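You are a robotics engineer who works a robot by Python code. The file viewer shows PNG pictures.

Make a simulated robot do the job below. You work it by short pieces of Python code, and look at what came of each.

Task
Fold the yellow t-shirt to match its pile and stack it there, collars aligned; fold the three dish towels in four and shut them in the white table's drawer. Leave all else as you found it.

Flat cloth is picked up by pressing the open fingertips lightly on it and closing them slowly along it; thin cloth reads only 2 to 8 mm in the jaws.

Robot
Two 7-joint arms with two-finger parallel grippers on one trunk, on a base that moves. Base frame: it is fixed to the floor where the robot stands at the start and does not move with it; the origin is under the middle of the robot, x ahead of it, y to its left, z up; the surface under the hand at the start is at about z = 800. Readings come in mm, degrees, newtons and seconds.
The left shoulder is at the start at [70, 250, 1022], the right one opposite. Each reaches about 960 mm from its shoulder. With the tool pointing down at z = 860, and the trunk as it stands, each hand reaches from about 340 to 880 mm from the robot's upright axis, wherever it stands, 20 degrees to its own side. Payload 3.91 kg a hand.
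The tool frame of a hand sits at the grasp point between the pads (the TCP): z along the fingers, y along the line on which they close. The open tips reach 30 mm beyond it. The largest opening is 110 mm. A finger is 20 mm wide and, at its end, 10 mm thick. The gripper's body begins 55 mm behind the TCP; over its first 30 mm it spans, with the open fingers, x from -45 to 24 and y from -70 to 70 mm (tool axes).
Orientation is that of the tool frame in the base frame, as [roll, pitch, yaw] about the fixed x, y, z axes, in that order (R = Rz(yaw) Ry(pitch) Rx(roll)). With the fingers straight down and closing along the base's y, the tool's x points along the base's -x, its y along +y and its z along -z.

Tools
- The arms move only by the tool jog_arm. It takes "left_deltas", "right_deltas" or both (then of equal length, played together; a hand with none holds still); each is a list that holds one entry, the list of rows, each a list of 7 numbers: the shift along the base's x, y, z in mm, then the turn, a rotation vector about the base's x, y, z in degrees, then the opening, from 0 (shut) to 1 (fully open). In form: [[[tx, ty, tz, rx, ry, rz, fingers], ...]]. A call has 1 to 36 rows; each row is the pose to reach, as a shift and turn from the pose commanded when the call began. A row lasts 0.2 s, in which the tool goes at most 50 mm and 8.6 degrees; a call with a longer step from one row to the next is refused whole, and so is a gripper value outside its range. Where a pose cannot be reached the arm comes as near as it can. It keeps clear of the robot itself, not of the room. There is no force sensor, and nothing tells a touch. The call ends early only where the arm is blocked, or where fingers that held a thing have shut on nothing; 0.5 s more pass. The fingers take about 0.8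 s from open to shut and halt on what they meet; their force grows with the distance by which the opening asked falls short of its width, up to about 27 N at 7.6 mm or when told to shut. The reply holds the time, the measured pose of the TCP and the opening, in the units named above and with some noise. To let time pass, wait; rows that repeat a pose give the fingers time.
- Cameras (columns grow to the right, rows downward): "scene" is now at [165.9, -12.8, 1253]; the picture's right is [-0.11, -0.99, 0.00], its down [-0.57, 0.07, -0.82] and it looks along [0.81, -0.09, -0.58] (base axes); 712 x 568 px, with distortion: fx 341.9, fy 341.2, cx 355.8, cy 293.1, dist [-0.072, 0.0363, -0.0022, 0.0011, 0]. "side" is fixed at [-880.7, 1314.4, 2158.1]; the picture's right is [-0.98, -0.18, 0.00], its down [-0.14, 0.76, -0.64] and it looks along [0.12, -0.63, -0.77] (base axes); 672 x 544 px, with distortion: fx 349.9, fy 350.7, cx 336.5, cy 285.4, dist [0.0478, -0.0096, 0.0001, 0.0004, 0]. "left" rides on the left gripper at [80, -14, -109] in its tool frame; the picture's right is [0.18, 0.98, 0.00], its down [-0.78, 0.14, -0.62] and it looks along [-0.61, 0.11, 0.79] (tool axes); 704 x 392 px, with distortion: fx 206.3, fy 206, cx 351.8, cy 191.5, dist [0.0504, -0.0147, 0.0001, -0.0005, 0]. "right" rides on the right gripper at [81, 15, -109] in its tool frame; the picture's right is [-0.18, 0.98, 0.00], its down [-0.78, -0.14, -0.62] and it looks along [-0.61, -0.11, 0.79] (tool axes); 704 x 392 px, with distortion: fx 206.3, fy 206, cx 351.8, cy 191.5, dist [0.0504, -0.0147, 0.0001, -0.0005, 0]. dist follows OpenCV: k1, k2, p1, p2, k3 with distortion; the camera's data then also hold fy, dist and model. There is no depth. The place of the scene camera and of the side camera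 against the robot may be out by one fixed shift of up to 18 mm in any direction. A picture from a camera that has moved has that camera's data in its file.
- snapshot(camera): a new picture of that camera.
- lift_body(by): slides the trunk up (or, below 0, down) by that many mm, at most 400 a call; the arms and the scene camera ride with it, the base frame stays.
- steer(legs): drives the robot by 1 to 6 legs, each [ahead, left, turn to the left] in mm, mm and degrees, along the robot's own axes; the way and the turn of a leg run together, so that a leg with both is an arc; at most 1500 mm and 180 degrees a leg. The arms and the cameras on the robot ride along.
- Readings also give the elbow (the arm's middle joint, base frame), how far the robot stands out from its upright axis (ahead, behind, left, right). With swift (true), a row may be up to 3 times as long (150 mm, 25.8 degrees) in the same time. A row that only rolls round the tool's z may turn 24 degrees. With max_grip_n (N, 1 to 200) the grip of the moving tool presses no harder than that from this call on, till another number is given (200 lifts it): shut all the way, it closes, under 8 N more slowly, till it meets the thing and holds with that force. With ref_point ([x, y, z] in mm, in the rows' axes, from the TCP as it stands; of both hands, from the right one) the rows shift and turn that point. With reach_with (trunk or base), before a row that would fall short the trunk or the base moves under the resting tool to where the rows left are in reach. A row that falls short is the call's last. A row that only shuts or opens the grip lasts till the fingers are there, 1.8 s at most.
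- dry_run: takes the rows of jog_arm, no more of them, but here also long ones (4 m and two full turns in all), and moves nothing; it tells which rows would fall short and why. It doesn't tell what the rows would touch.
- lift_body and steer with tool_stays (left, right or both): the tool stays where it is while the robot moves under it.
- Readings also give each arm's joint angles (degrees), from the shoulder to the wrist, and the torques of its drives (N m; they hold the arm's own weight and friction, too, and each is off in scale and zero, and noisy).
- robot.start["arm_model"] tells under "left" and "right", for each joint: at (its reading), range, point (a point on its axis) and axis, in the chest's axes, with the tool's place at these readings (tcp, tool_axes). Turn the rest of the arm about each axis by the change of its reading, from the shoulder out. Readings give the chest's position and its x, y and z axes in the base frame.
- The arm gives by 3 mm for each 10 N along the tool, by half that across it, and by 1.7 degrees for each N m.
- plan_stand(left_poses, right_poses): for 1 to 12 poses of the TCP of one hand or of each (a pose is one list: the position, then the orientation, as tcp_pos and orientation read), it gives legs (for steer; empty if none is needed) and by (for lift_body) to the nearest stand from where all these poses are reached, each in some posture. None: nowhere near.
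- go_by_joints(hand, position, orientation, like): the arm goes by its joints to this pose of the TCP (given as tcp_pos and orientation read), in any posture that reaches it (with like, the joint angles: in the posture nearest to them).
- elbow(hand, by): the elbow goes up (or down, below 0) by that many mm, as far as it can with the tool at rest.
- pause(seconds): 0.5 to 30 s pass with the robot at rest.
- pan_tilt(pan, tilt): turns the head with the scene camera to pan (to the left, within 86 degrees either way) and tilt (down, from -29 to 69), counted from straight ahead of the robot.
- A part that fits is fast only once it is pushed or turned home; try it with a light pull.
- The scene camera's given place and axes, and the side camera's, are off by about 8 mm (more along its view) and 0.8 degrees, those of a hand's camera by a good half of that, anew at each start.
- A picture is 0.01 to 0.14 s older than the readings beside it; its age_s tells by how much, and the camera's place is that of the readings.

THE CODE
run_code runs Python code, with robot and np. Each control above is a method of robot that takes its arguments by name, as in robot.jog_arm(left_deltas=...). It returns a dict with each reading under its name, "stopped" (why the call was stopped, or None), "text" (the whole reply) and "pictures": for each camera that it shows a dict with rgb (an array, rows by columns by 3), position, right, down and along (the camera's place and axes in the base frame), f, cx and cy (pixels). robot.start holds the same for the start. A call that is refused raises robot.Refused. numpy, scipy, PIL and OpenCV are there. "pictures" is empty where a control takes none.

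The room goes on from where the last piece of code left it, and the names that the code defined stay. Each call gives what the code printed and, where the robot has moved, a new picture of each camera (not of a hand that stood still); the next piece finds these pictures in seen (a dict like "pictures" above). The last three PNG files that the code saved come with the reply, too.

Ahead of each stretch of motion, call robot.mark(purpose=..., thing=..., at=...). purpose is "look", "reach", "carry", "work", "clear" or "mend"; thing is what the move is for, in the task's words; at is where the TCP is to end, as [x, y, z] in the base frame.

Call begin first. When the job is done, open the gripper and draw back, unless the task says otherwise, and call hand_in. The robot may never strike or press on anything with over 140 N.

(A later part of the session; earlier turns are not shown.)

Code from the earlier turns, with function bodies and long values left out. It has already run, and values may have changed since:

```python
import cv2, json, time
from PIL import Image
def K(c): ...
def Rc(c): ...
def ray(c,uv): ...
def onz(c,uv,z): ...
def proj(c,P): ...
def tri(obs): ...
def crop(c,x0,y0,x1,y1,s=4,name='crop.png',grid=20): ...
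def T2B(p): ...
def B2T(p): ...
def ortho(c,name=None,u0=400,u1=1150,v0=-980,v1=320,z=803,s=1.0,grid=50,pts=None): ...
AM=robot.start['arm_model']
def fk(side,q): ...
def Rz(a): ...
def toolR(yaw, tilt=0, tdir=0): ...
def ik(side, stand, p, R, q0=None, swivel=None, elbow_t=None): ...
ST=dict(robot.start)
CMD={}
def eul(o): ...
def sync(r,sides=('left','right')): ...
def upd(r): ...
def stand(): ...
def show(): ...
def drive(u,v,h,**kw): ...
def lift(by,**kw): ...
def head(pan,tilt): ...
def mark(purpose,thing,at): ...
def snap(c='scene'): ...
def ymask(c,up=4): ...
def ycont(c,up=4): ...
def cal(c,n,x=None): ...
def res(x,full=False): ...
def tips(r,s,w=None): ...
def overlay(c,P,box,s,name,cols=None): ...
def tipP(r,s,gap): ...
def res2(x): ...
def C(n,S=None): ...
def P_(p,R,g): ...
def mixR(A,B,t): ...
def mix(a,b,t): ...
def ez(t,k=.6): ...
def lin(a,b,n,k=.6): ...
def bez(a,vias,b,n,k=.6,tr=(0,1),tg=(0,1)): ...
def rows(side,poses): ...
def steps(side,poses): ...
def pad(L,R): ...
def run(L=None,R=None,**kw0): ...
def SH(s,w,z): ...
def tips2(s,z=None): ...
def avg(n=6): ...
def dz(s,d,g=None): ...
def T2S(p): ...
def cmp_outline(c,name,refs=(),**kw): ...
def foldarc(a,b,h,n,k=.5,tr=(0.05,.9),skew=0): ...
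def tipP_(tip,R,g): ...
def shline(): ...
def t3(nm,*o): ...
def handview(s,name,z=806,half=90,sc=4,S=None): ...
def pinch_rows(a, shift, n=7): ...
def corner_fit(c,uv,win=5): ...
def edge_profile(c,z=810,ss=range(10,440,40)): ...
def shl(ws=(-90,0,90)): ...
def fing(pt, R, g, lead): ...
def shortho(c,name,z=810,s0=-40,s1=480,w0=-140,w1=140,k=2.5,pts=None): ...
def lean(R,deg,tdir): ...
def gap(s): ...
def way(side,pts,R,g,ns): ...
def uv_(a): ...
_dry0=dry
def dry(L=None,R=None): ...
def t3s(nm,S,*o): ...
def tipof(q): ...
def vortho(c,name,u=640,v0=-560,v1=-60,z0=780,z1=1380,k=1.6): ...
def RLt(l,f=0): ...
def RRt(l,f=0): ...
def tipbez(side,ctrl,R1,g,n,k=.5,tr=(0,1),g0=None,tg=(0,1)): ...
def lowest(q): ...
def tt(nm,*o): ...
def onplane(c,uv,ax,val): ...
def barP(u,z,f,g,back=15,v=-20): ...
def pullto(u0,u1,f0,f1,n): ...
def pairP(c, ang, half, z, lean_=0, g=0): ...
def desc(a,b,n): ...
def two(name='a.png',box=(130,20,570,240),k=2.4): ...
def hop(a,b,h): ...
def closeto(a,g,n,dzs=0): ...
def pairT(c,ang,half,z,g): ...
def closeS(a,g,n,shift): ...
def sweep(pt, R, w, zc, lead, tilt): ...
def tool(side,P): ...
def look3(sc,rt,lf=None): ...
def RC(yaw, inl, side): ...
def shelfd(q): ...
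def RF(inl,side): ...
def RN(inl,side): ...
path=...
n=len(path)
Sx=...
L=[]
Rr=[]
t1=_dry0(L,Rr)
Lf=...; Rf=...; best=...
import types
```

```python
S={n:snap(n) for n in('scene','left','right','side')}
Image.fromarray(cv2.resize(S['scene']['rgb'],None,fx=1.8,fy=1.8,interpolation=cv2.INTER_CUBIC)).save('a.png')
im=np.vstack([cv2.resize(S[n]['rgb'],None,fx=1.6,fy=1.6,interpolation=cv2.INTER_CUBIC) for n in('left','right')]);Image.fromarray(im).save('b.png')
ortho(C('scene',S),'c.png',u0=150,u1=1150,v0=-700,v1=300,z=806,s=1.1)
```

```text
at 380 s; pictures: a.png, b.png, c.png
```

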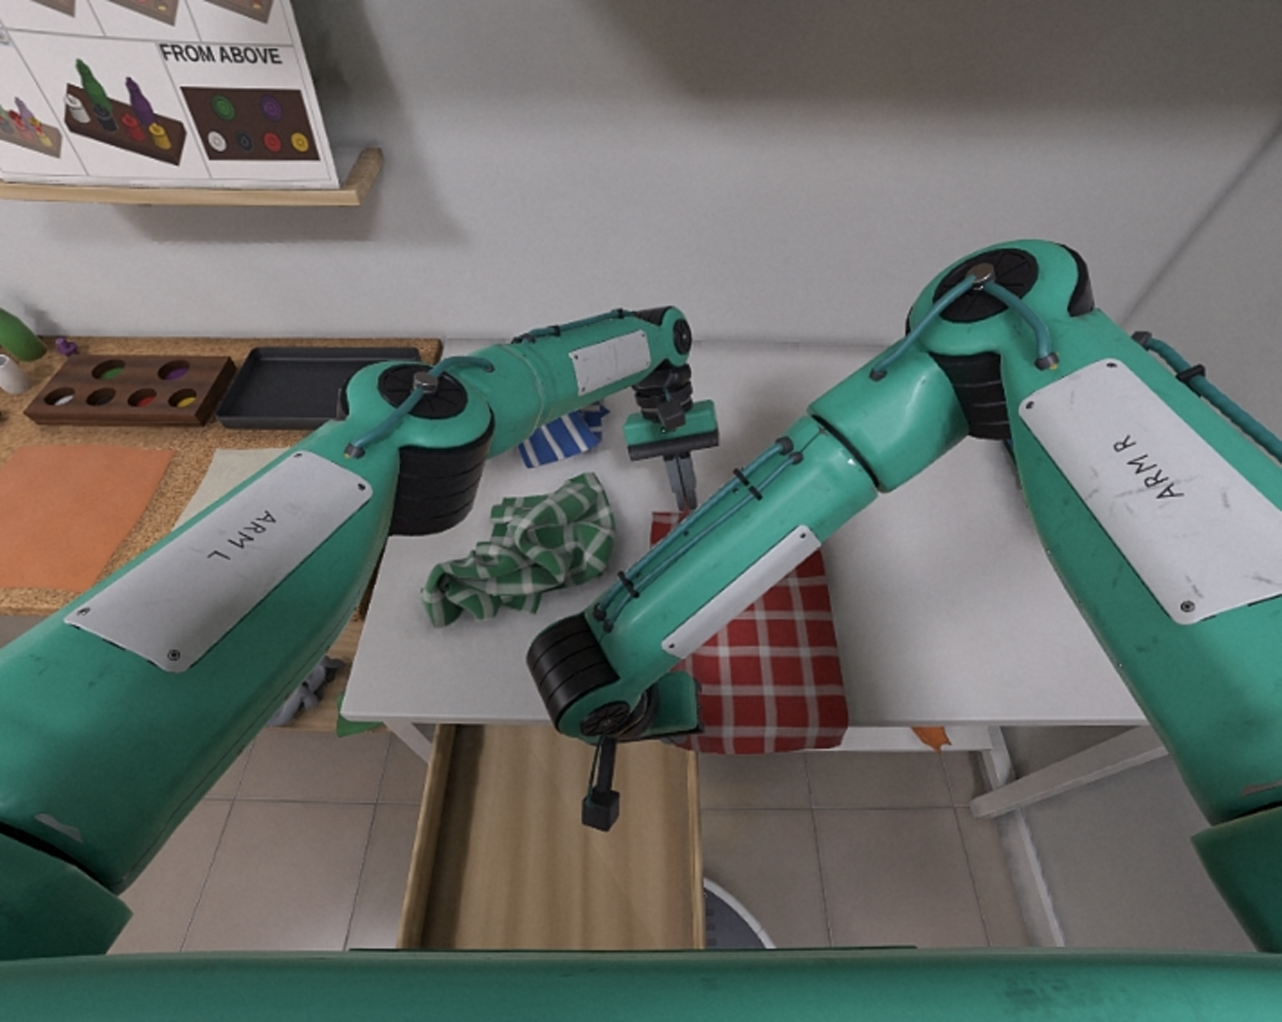

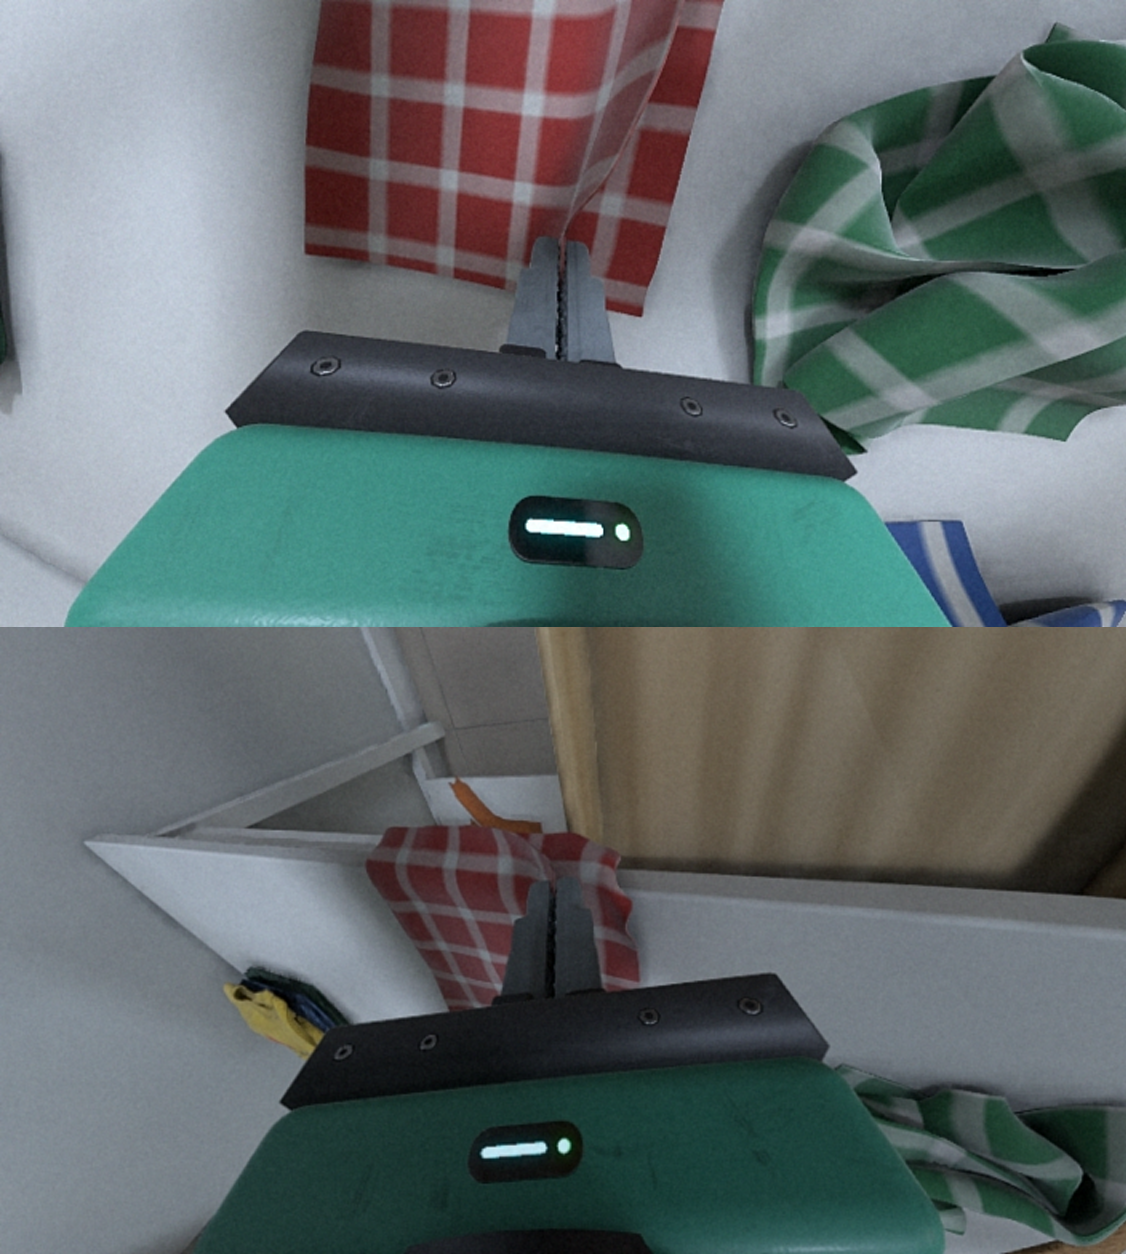

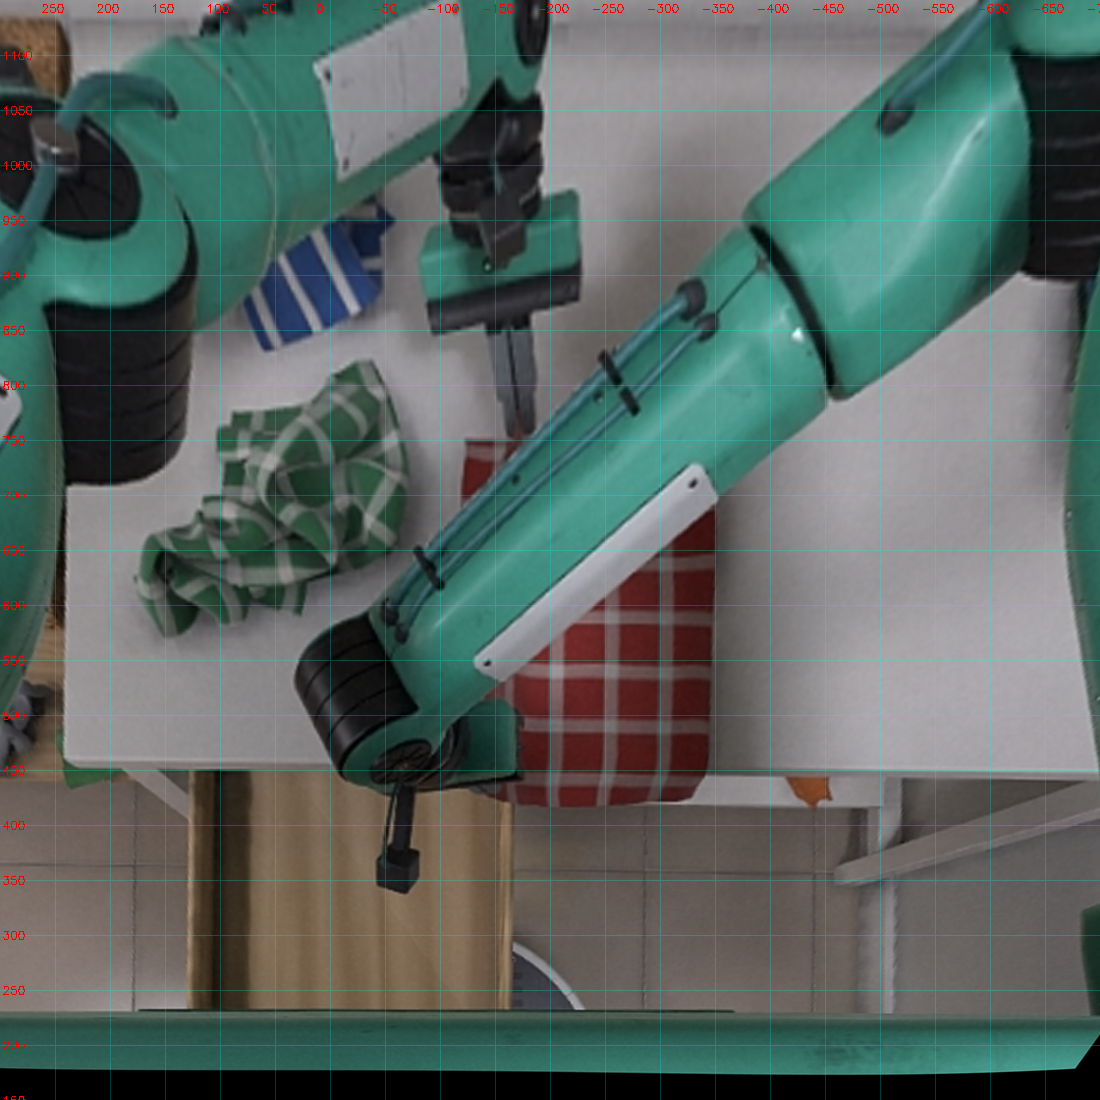

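```python
print(tipof(CMD['left']),tipof(CMD['right']))
L=tipbez('left',[(723,-160,838),(723,-152,817)],RF(27,16),0,5,.5)
R=tipbez('right',[(431,-128,836),(431,-120,815)],RN(4,22),0,5,.5)
print([round(lowest(q),1) for q in L])
t=dry(L,R)
if 'every row' in t:
    mark('work','red dish towel',L[-1]['p']);run(L,R);show()
    A=two('a.png',(130,0,570,240),2.4)
```

```text
[ 723. -178.  850.] [ 431. -146.  850.]
[np.float64(838.9), np.float64(832.5), np.float64(824.3), np.float64(816.0), np.float64(809.9)]
left rows 5 maxstep [10.4  0.2]
right rows 5 maxstep [10.8  0. ]
every row is in reach
t 381.6 stopped None stand [  82.9 -101.1    0.3 1295.1] out [800.0, 290.0, 320.0, 320.0]
  left tcp [ 736.2 -144.4  843.8] cmd [ 736.6 -144.6  842.7] w 2.0 elb [ 526.   73. 1160.] q [  71.   -8. -111.   24.  126.  -82.   22.] tq [28.2 -3.7  6.4 -1.4  0.2 -0.4  0.1]
  right tcp [ 428.6 -108.7  843.1] cmd [ 428.9 -108.8  842.7] w 2.0 elb [ 549. -314. 1223.] q [  81.   -3. -128.  107.   75.  -79.  116.] tq [17.4 -3.4  8.9  5.   0.2 -0.5 -0.1]
at 382 s; pictures: scene, right, left, side, a.png
```

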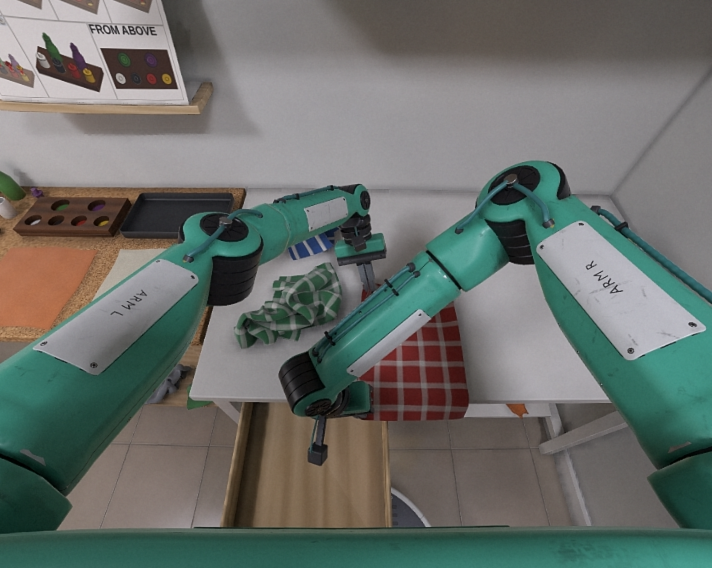

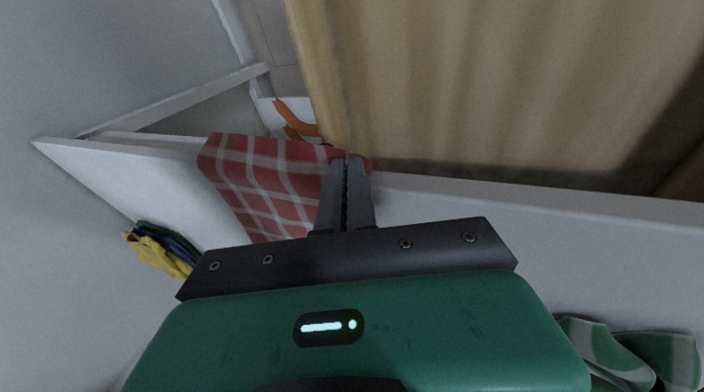

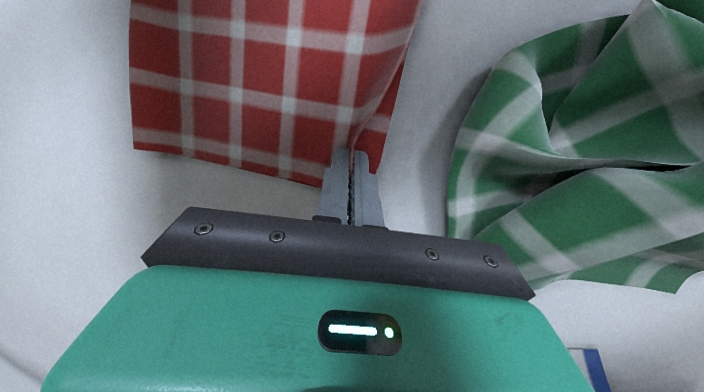

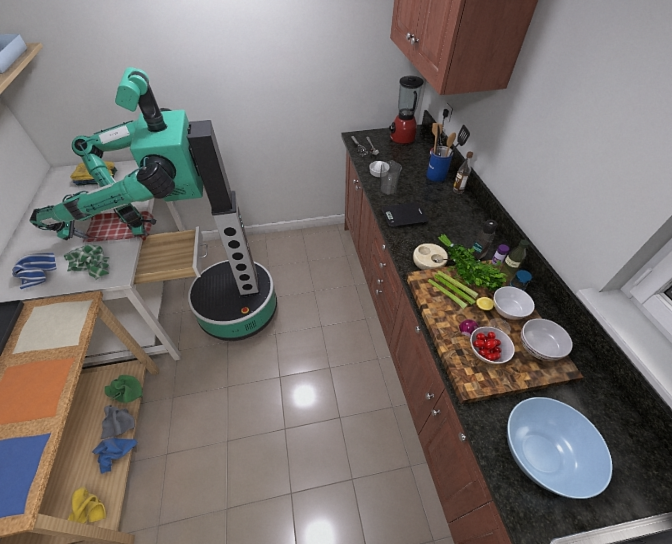

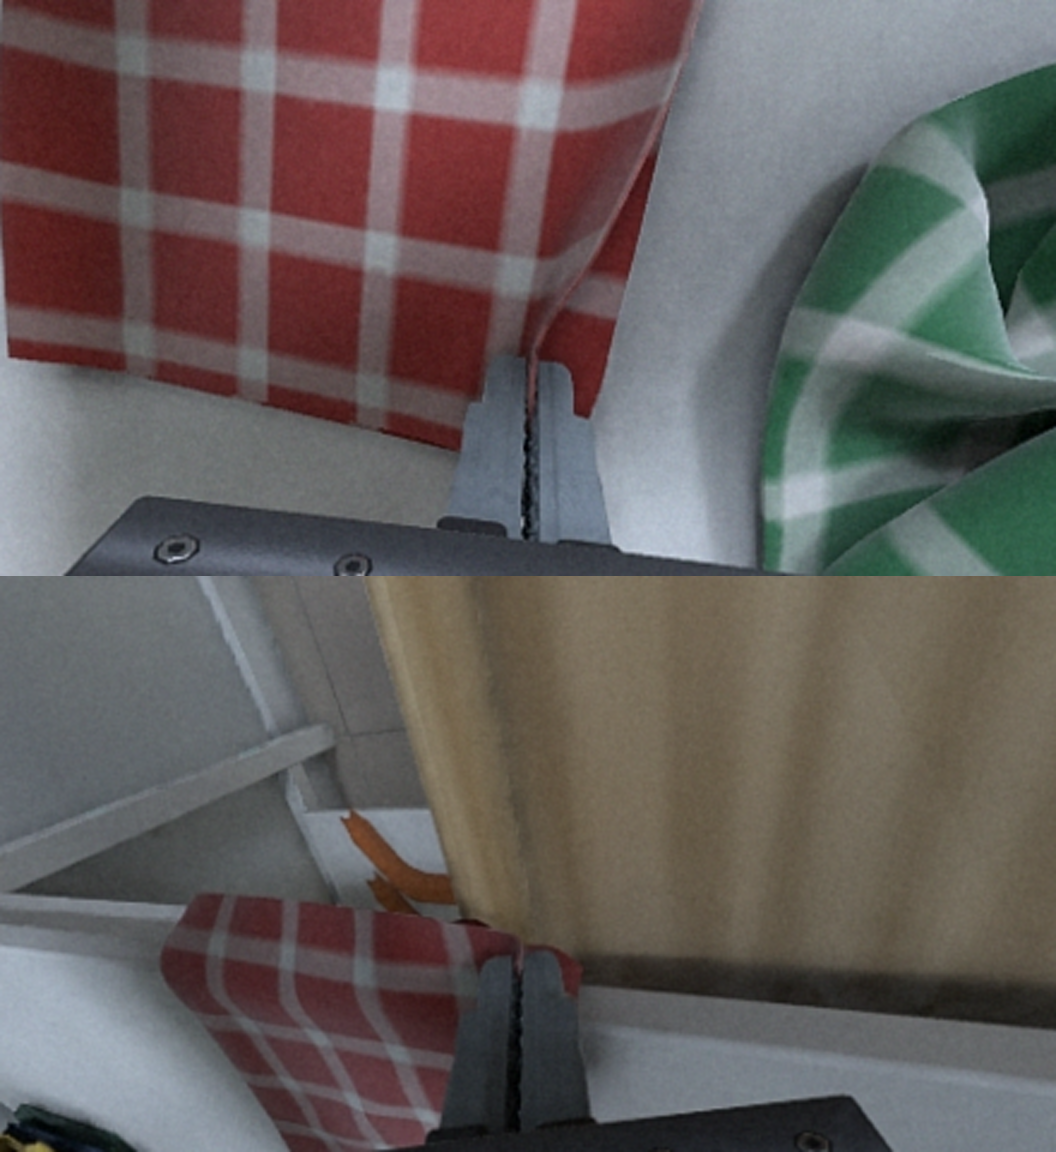

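```python
def relstroke(side,pts,Rs,gs,lead):
    return [fing(np.array(p,float),R_,g,lead) for p,R_,g in zip(pts,Rs,gs)]
a=CMD['left']['R'];b=RF(18,-6)
L=relstroke('left',[(723,-153,819),(723,-152,820),(725,-145,818),(729,-134,815.5),(733,-122,815),(735,-112,822),(730,-108,850)],
   [mixR(a,b,t) for t in(.1,.35,.6,.8,1,1,1)],[.1,.2,.22,.22,.22,.22,.25],(0,1,0))
a=CMD['right']['R'];b=RN(4,8)
R=relstroke('right',[(431,-121,816),(431,-121,817),(431,-118,816),(431,-112,814),(431,-104,814),(430,-98,824),(425,-98,850)],
   [mixR(a,b,t) for t in(.1,.35,.6,.8,1,1,1)],[.1,.2,.22,.22,.22,.22,.25],(0,1,0))
print([round(lowest(q),1) for q in L],[round(lowest(q),1) for q in R])
t=dry(L,R)
if 'every row' in t:
    mark('clear','red dish towel',L[-1]['p']);run(L,R);show()
    A=two('a.png',(130,0,570,240),2.4)
```

```text
[np.float64(809.7), np.float64(811.4), np.float64(812.7), np.float64(811.8), np.float64(810.9), np.float64(817.9), np.float64(845.9)] [np.float64(808.0), np.float64(806.9), np.float64(807.3), np.float64(806.9), np.float64(808.5), np.float64(818.5), np.float64(844.1)]
left rows 7 maxstep [29.2  5.9]
right rows 7 maxstep [26.3  3.5]
every row is in reach
t 384.8 stopped None stand [  82.9 -101.1    0.3 1295. ] out [780.0, 290.0, 320.0, 330.0]
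  left tcp [739.6 -97.2 879.4] cmd [739.3 -97.3 879.8] w 28.1 elb [ 548.  111. 1221.] q [  81.   -3. -119.   44.  113.  -81.   44.] tq [27.8 -2.1  8.8 -2.3 -0.1 -0.5  0. ]
  right tcp [422.8 -79.7 878.3] cmd [422.9 -80.2 877.7] w 28.1 elb [ 554. -346. 1240.] q [  84.    2. -123.  115.   69.  -72.  120.] tq [16.9 -3.4  9.8  4.6  0.  -0.4 -0.2]
at 385 s; pictures: scene, right, left, side, a.png
```

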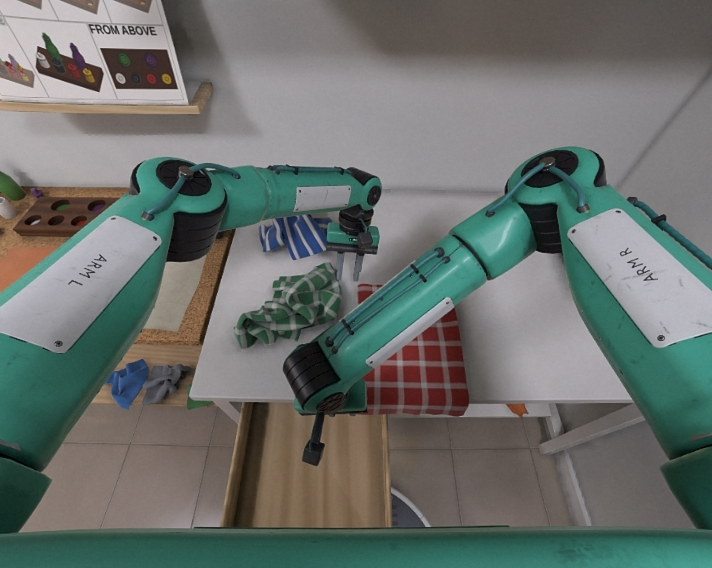

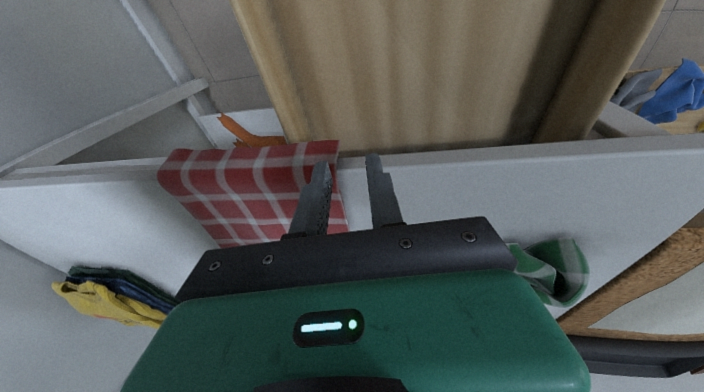

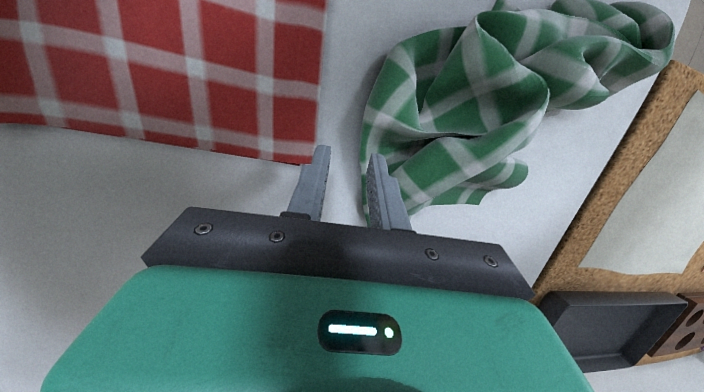

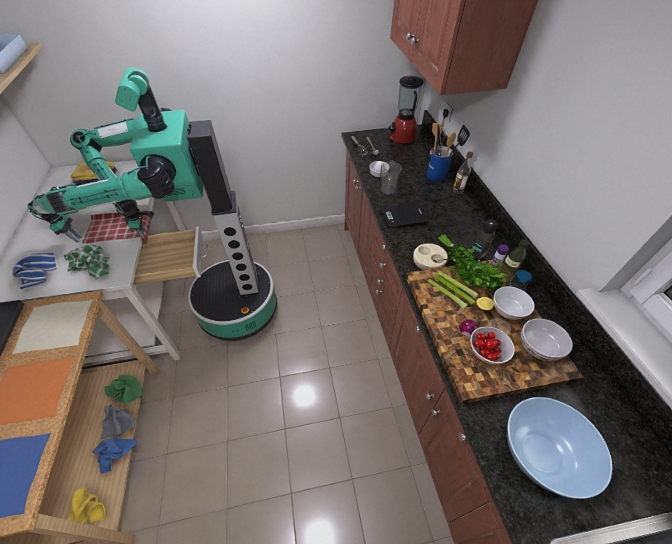

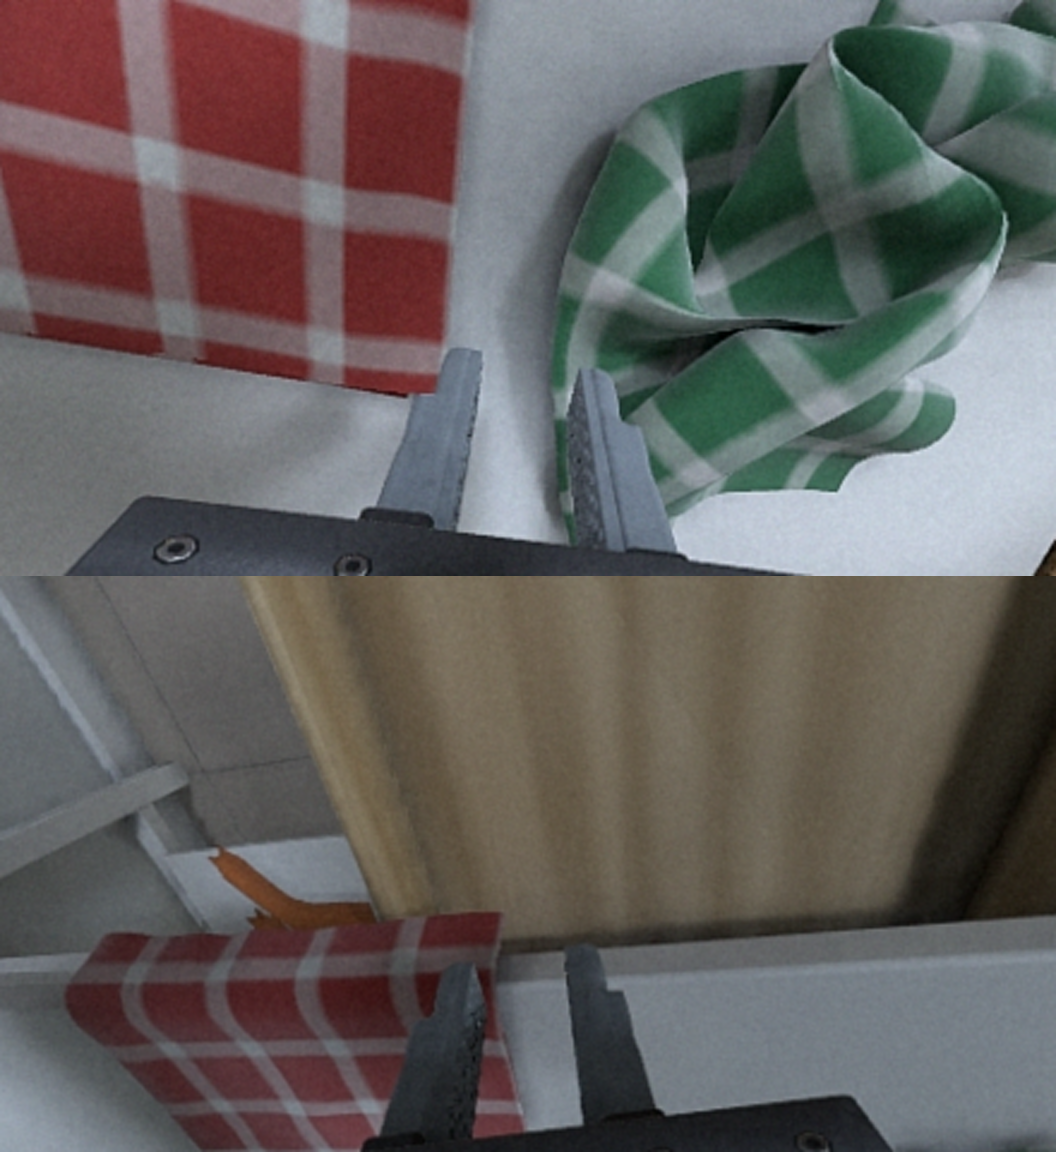

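```python
S={n:snap(n) for n in('scene','left','right')}
crop(S['scene'],350,370,490,440,8,'a.png',10);crop(S['right'],140,120,380,240,5,'b.png',20)
ortho(C('scene',S),'c.png',u0=380,u1=850,v0=-450,v1=0,z=806,s=2)
```

```text
at 385 s; pictures: a.png, b.png, c.png
```

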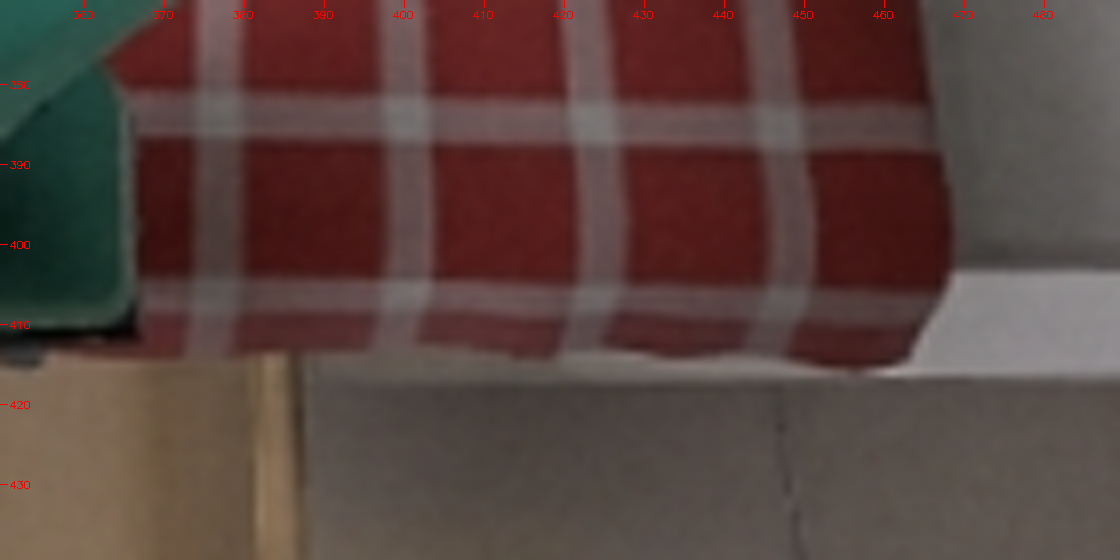

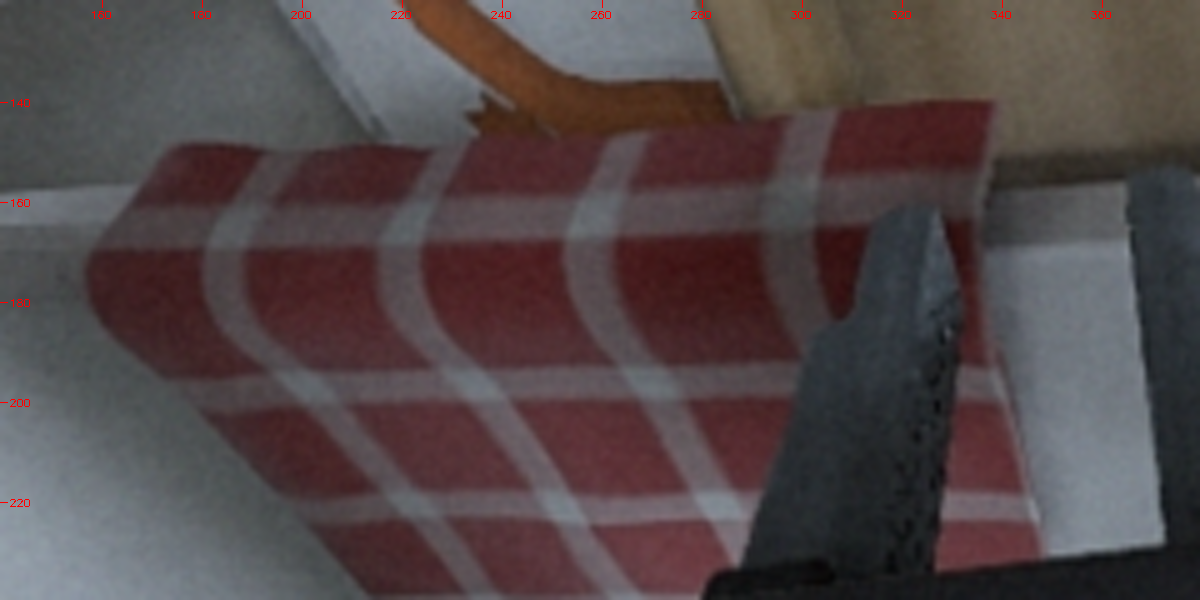

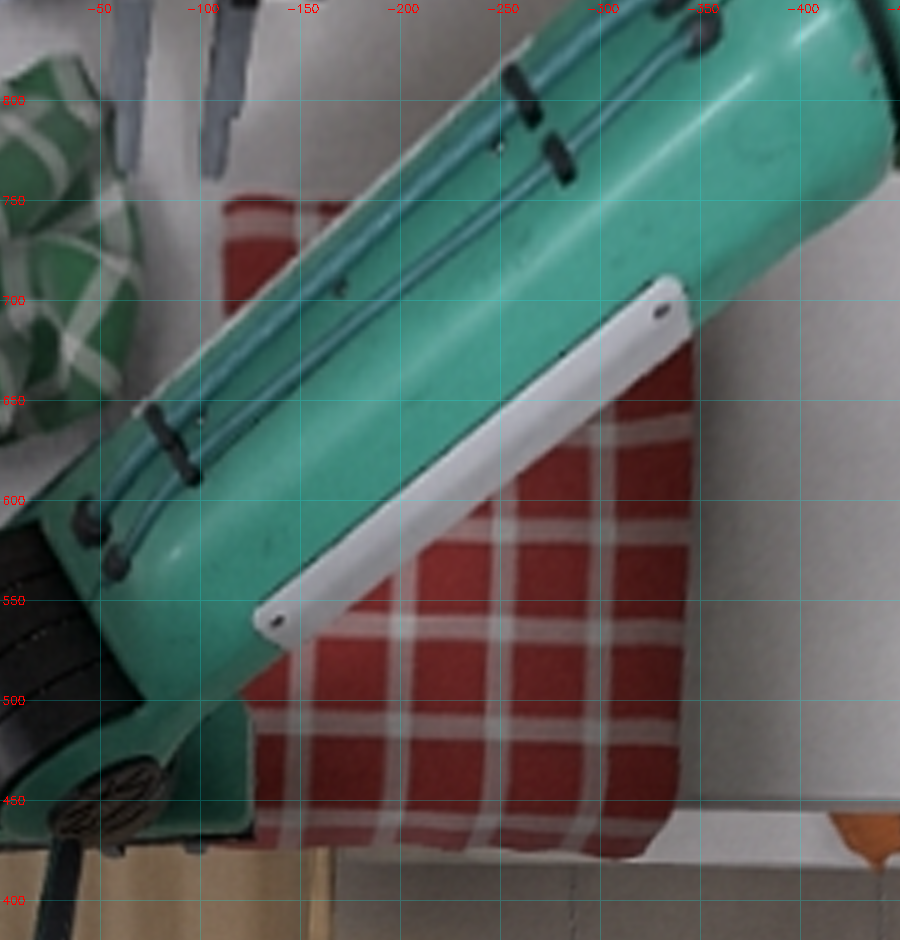

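```python
for nm,sc,rt in [('edge s1',(375.2,414),(301.7,142)),('edge s2',(398.5,412.6),(264.8,146)),('edge s3',(421.5,413.8),(229.5,148)),('edge s4',(445.3,414),(196.3,149.8)),
                 ('x1 s1',(376.5,406.4),(296.8,160.3)),('x1 s2',(400.3,406.6),(258.2,162.5)),('x1 s3',(424,407.2),(221.3,164)),('x1 s4',(447.8,407.5),(185.5,165)),
                 ('x2 s2',(400.3,384.2),(270.5,196)),('x2 s3',(423.7,384.8),(235.5,196.6)),('x2 s4',(446.9,385.3),(201.3,197)),('corner',(463,414.5),(175,148.6))]:
    t3s(nm,S,('scene',sc),('right',rt))
c=C('right',S);print(B2T(c['position']))
for z in(780,785,790): print(onplane(c,(339,139.7),2,z))
print(onplane(c,(350,168.7),2,803),onplane(c,(350,157),0,452))
```

```text
edge s1 [ 429.8 -145.7  787.9] [0.5 1. ]
edge s2 [ 433.1 -194.6  783.5] [0.7 1.3]
edge s3 [ 431.3 -242.2  782.4] [0.3 0.5]
edge s4 [ 431.4 -293.   778.6] [0.2 0.3]
x1 s1 [ 439.1 -147.5  809.3] [0.6 1.2]
x1 s2 [ 439.7 -195.8  806.1] [0.3 0.6]
x1 s3 [ 438.8 -244.2  804.3] [0.2 0.3]
x1 s4 [ 437.6 -293.5  803.1] [0.3 0.6]
x2 s2 [ 484.1 -198.4  814.2] [0.4 0.7]
x2 s3 [ 482.6 -247.1  814. ] [0.3 0.6]
x2 s4 [ 480.3 -295.5  814.8] [0.5 0.8]
corner [ 431.6 -333.1  770.2] [0.4 0.7]
[328.1 -45.4 981.5]
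[ 434.6 -106.3  780. ]
[ 432.  -104.8  785. ]
[ 429.3 -103.3  790. ]
[458.1 -95.1 803. ] [452.  -95.8 789.4]
at 385 s; pictures: none, as the robot has not moved
```

```python
def lowP(pt,R,g):
    # pose with the inner tip edge of the LOWER finger at pt
    return fing(pt,R,g,(0,0,1))
RLs=RLt(15,80);RRs=RRt(15,97)
preL=lowP((408,-114,774),RLs,.62);preR=lowP((405,-333,758),RRs,.68)
L=tipbez('left',[(690,-60,930),(470,-70,930),(400,-105,860),tipof(preL)],RLs,.62,22,.4,tr=(0,.85),tg=(.2,.8))
R=tipbez('right',[(410,-200,890),(395,-330,880),tipof(preR)],RRs,.68,20,.4,tr=(0,.9),tg=(.2,.8))
t=dry(L,R)
st=stand()
for s,Q in(('left',L),('right',R)):
    q=np.array(ST[s+'_joint angles'])
    for i,p in enumerate(Q):
        q,e,el=ik(s,st,p['p'],p['R'],q)
        if i%3==0 or i==len(Q)-1: print(s,i,q.round(0),round(e,1),'elb',el.round(0),'wr',(p['p']-190*p['R'][:,2]).round(0),'low',round(lowest(p)))
print(AM['left']['range'],AM['right']['range'])
```

```text
left rows 22 maxstep [29.6  8.1]
right rows 22 maxstep [19.9  8.1]
left hand would fall short: row 10, 11, 12, 13, 14, 15, 16, 17, 18, 19, 20, 21, 22 (row 10: the arm would meet the other arm; short by 16.0 mm and 4.0 degrees; another posture of the arm reaches the last pose; with reach_with the robot looks for a place from which the rows are in reach)
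right hand would fall short: row 9, 10, 11, 12, 13, 14, 15, 16, 17, 18, 19, 20, 21, 22 (row 9: joint 3, 6 at its end (1 is at the shoulder); short by 15.0 mm and 6.0 degrees; another posture of the arm reaches the last pose; with reach_with the robot looks for a place from which the rows are in reach)
left 0 [  83.   -2. -120.   49.  111.  -78.   45.] 0.0 elb [ 550.  118. 1236.] wr [ 779. -122. 1071.] low 855
left 3 [  92.    1. -126.   75.   98.  -71.   56.] 0.0 elb [ 556.  143. 1301.] wr [ 688. -139. 1099.] low 880
left 6 [ 100.   -2. -132.   98.   78.  -69.   73.] 0.0 elb [ 551.  124. 1353.] wr [ 554. -147. 1100.] low 891
left 9 [ 101.  -12. -139.  115.   57.  -80.   91.] 0.0 elb [ 539.   53. 1354.] wr [ 408. -139. 1065.] low 881
left 12 [  89.  -23. -147.  121.   41. -102.   97.] 0.0 elb [ 520.  -15. 1274.] wr [ 290. -114. 1001.] low 854
left 15 [  45.   12. -126.  117.  -35. -115.   30.] 0.0 elb [ 426.  218. 1009.] wr [223. -81. 927.] low 818
left 18 [  46.   10. -137.  110.  -45. -112.   29.] 0.0 elb [ 430.  204. 1010.] wr [204. -52. 867.] low 786
left 21 [  44.    9. -137.  105.  -45. -110.   31.] 0.0 elb [ 422.  199. 1001.] wr [205. -57. 844.] low 764
right 0 [  85.    1. -125.  116.   67.  -75.  120.] 0.0 elb [ 555. -336. 1248.] wr [ 394.  -57. 1067.] low 846
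right 3 [  88.   -6. -133.  123.   60.  -85.  124.] 0.0 elb [ 553. -294. 1268.] wr [ 336.  -78. 1059.] low 853
right 6 [  87.  -15. -145.  129.   52.  -99.  129.] 0.0 elb [ 539. -233. 1258.] wr [ 271. -126. 1026.] low 850
right 9 [  76.   -0. -147.  130.   28. -115.  105.] 63.4 elb [ 543. -337. 1186.] wr [ 216. -197.  968.] low 837
right 12 [  30.   42. -121.  122.  -63. -110.   39.] 0.0 elb [ 307. -604. 1024.] wr [ 185. -279.  896.] low 813
right 15 [  33.   45. -130.  111.  -78. -106.   39.] 0.0 elb [ 311. -622. 1044.] wr [ 181. -352.  825.] low 782
right 18 [  34.   44. -133.  101.  -84. -105.   40.] 0.0 elb [ 315. -617. 1041.] wr [ 189. -389.  777.] low 756
right 19 [  33.   43. -133.   99.  -84. -105.   41.] 0.0 elb [ 314. -614. 1037.] wr [ 190. -390.  769.] low 748
[[-66.0, 170.0], [-23.0, 147.0], [-147.0, 147.0], [2.0, 144.0], [-164.0, 164.0], [-115.0, 115.0], [-172.0, 172.0]] [[-66.0, 170.0], [-23.0, 147.0], [-147.0, 147.0], [2.0, 144.0], [-164.0, 164.0], [-115.0, 115.0], [-172.0, 172.0]]
at 385 s; pictures: scene, side
```

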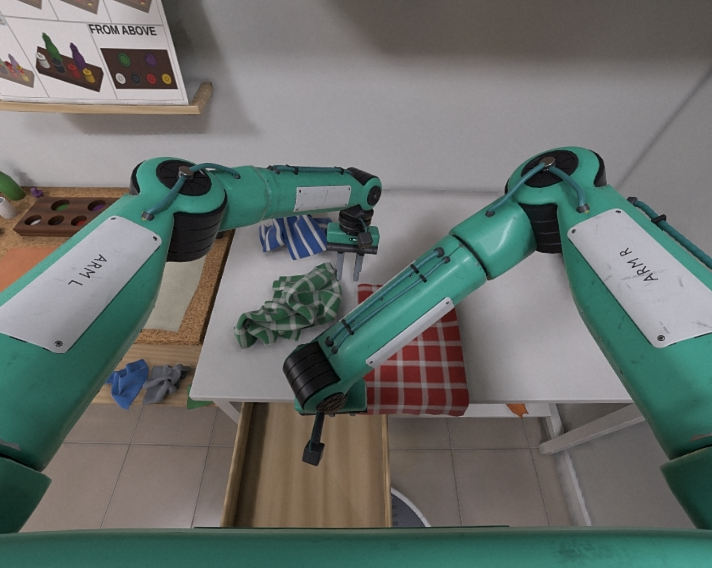

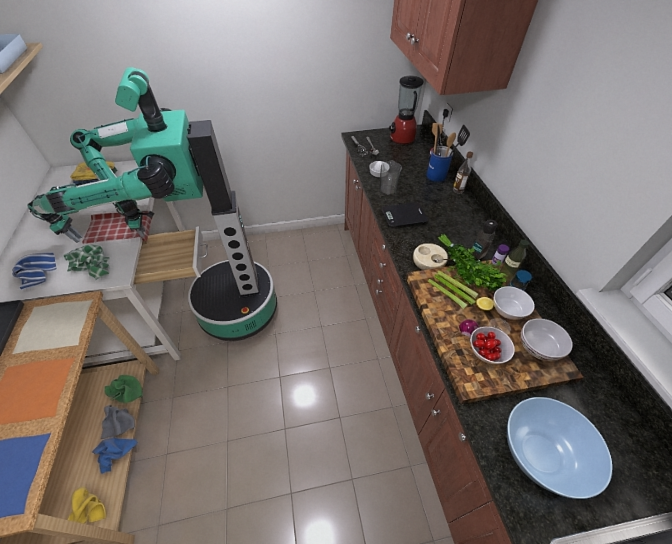

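```python
import io,contextlib
def qdry(L=None,R=None):
    with contextlib.redirect_stdout(io.StringIO()): t=dry(L,R)
    return t
for l,f in[(15,97),(25,95),(30,90),(25,80),(35,100)]:
    RRs=RRt(l,f);preR=lowP((408,-333,760),RRs,.68)
    for nm,ctrl,tr in[('a',[(430,-250,880),(400,-360,850)],(.1,1)),('b',[(440,-330,870),(400,-420,830)],(.15,1))]:
        R=tipbez('right',ctrl+[tipof(preR)],RRs,.68,22,.4,tr=tr,tg=(.2,.8))
        print('R',l,f,nm,qdry(None,R)[:260])
```

```text
R 15 97 a right hand would fall short: row 11, 12, 13, 14, 15, 16, 17, 18, 19, 20, 21, 22 (row 11: joint 3, 6 at its end (1 is at the shoulder); short by 5.0 mm and 2.0 degrees; another posture of the arm reaches the last pose; with reach_with the robot looks for a plac
R 15 97 b every row is in reach
R 25 95 a right hand would fall short: row 11, 12, 13, 14, 15, 16, 17, 18, 19, 20, 21, 22 (row 11: joint 3, 6 at its end (1 is at the shoulder); short by 6.0 mm and 3.0 degrees; another posture of the arm reaches the last pose; with reach_with the robot looks for a plac
R 25 95 b every row is in reach
R 30 90 a every row is in reach
R 30 90 b every row is in reach
R 25 80 a every row is in reach
R 25 80 b every row is in reach
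R 35 100 a right hand would fall short: row 11, 12, 13, 14, 15, 16, 17, 18 (row 11: joint 3, 6 at its end (1 is at the shoulder); short by 14.0 mm and 7.0 degrees; another posture of the arm reaches the last pose; with reach_with the robot looks for a place from which th
R 35 100 b every row is in reach
at 385 s; pictures: scene, side
```

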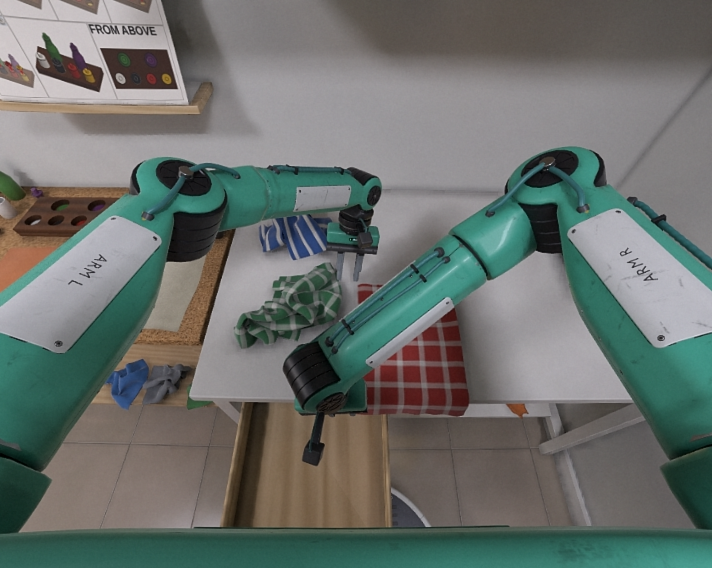

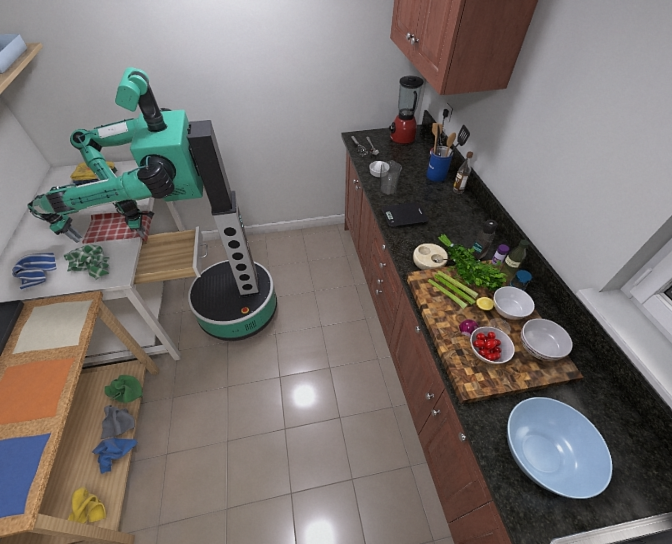

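```python
RRs=RRt(18,97);preR=lowP((408,-333,760),RRs,.68)
R=tipbez('right',[(440,-330,870),(400,-420,830),tipof(preR)],RRs,.68,22,.4,tr=(.15,1),tg=(.2,.8))
for l,f in[(18,80),(25,80),(25,70)]:
    RLs=RLt(l,f);preL=lowP((410,-114,776),RLs,.62)
    for nm,ctrl,tr in[('a',[(690,-60,900),(470,-40,900),(410,-70,850)],(0,1)),('b',[(660,0,900),(460,30,890),(400,-20,840)],(0,.95))]:
        L=tipbez('left',ctrl+[tipof(preL)],RLs,.62,22,.4,tr=tr,tg=(.2,.8))
        print('L',l,f,nm,qdry(L,R)[:300], min(round(lowest(q)) for q in L[:15]))
```

```text
L 18 80 a left hand would fall short: row 16, 17, 18, 19, 20, 21, 22 (row 16: joint 3, 6 at its end (1 is at the shoulder); short by 7.0 mm and 3.0 degrees; another posture of the arm reaches the last pose; with reach_with the robot looks for a place from which the rows are in reach) 821
L 18 80 b left hand would fall short: row 15, 16, 17, 18, 19, 20, 21, 22 (row 15: joint 3, 6 at its end (1 is at the shoulder); short by 13.0 mm and 5.0 degrees; another posture of the arm reaches the last pose; with reach_with the robot looks for a place from which the rows are in reach) 813
L 25 80 a left hand would fall short: row 16, 17, 18, 19, 20, 21 (row 16: joint 3, 6 at its end (1 is at the shoulder); short by 7.0 mm and 3.0 degrees; another posture of the arm reaches the last pose; with reach_with the robot looks for a place from which the rows are in reach) 821
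L 25 80 b every row is in reach 813
L 25 70 a every row is in reach 823
L 25 70 b every row is in reach 815
at 385 s; pictures: scene, side
```

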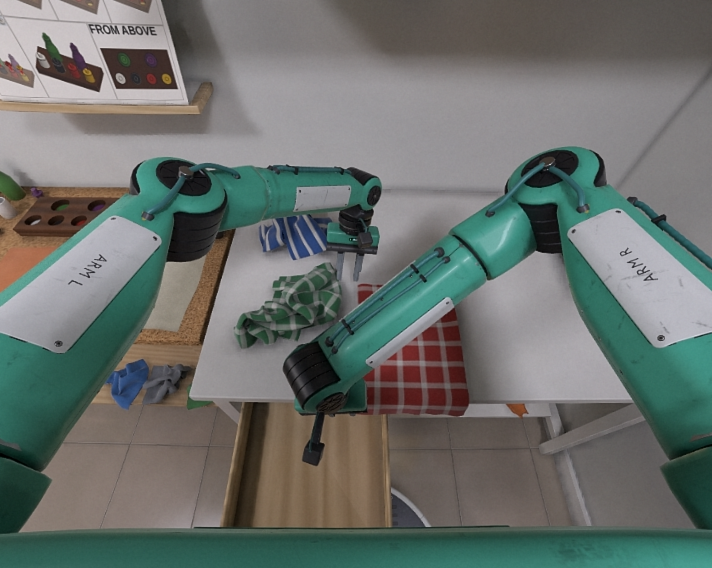

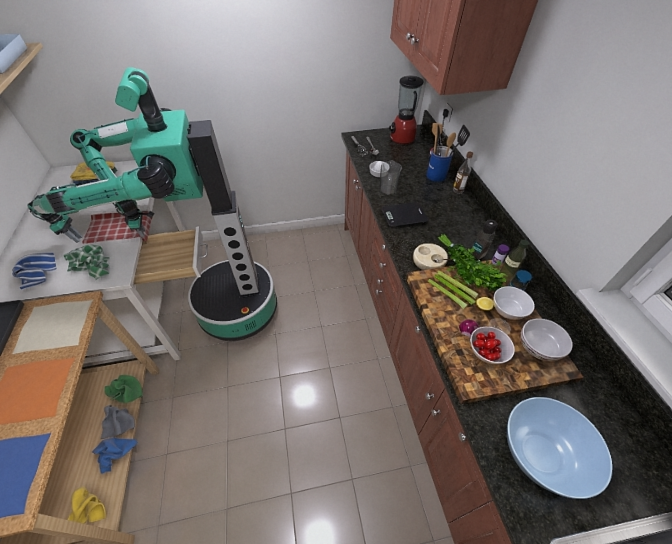

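```python
RLs=RLt(25,78);preL=lowP((410,-112,775),RLs,.62)
L=tipbez('left',[(690,-40,960),(460,30,910),(400,-20,840),tipof(preL)],RLs,.62,22,.4,tr=(0,.95),tg=(.2,.8))
t=dry(L,R)
print([ (tipof(q).round(0).tolist(),round(lowest(q))) for q in L[:12:2]])
print([ (tipof(q).round(0).tolist(),round(lowest(q))) for q in R[::2]])
if 'every row' in t:
    mark('reach','red dish towel',L[-1]['p']);run(L,R);show()
    A=two('a.png',(130,0,570,240),2.4)
```

```text
left rows 22 maxstep [30.6  7.6]
right rows 22 maxstep [25.2  7.9]
every row is in reach
[([724.0, -88.0, 864.0], 858), ([703.0, -72.0, 886.0], 881), ([668.0, -53.0, 903.0], 897), ([621.0, -36.0, 910.0], 899), ([568.0, -22.0, 907.0], 890), ([517.0, -17.0, 895.0], 872)]
[([426.0, -106.0, 850.0], 846), ([428.0, -155.0, 853.0], 849), ([428.0, -207.0, 854.0], 847), ([427.0, -257.0, 853.0], 841), ([423.0, -300.0, 849.0], 831), ([419.0, -333.0, 843.0], 817), ([413.0, -355.0, 835.0], 801), ([409.0, -365.0, 826.0], 785), ([405.0, -364.0, 816.0], 769), ([404.0, -354.0, 807.0], 759), ([403.0, -340.0, 800.0], 753)]
t 390.1 stopped None stand [  82.9 -101.1    0.3 1295.3] out [420.0, 290.0, 430.0, 610.0]
  left tcp [389.5 -99.9 814.3] cmd [390.5 -99.3 814. ] w 69.0 elb [ 416.  252. 1009.] q [  44.   17. -135.  109.  -54.  -96.   29.] tq [12.  -0.7  6.3  7.2 -1.  -0.6  0.1]
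  right tcp [ 374.3 -342.1  793.8] cmd [ 375.1 -342.3  793.6] w 75.3 elb [ 308. -625. 1045.] q [  33.   45. -132.  100.  -88. -101.   42.] tq [ 6.8 10.5  0.9  9.1 -0.6 -0.8 -0.1]
at 390 s; pictures: scene, right, left, side, a.png
```

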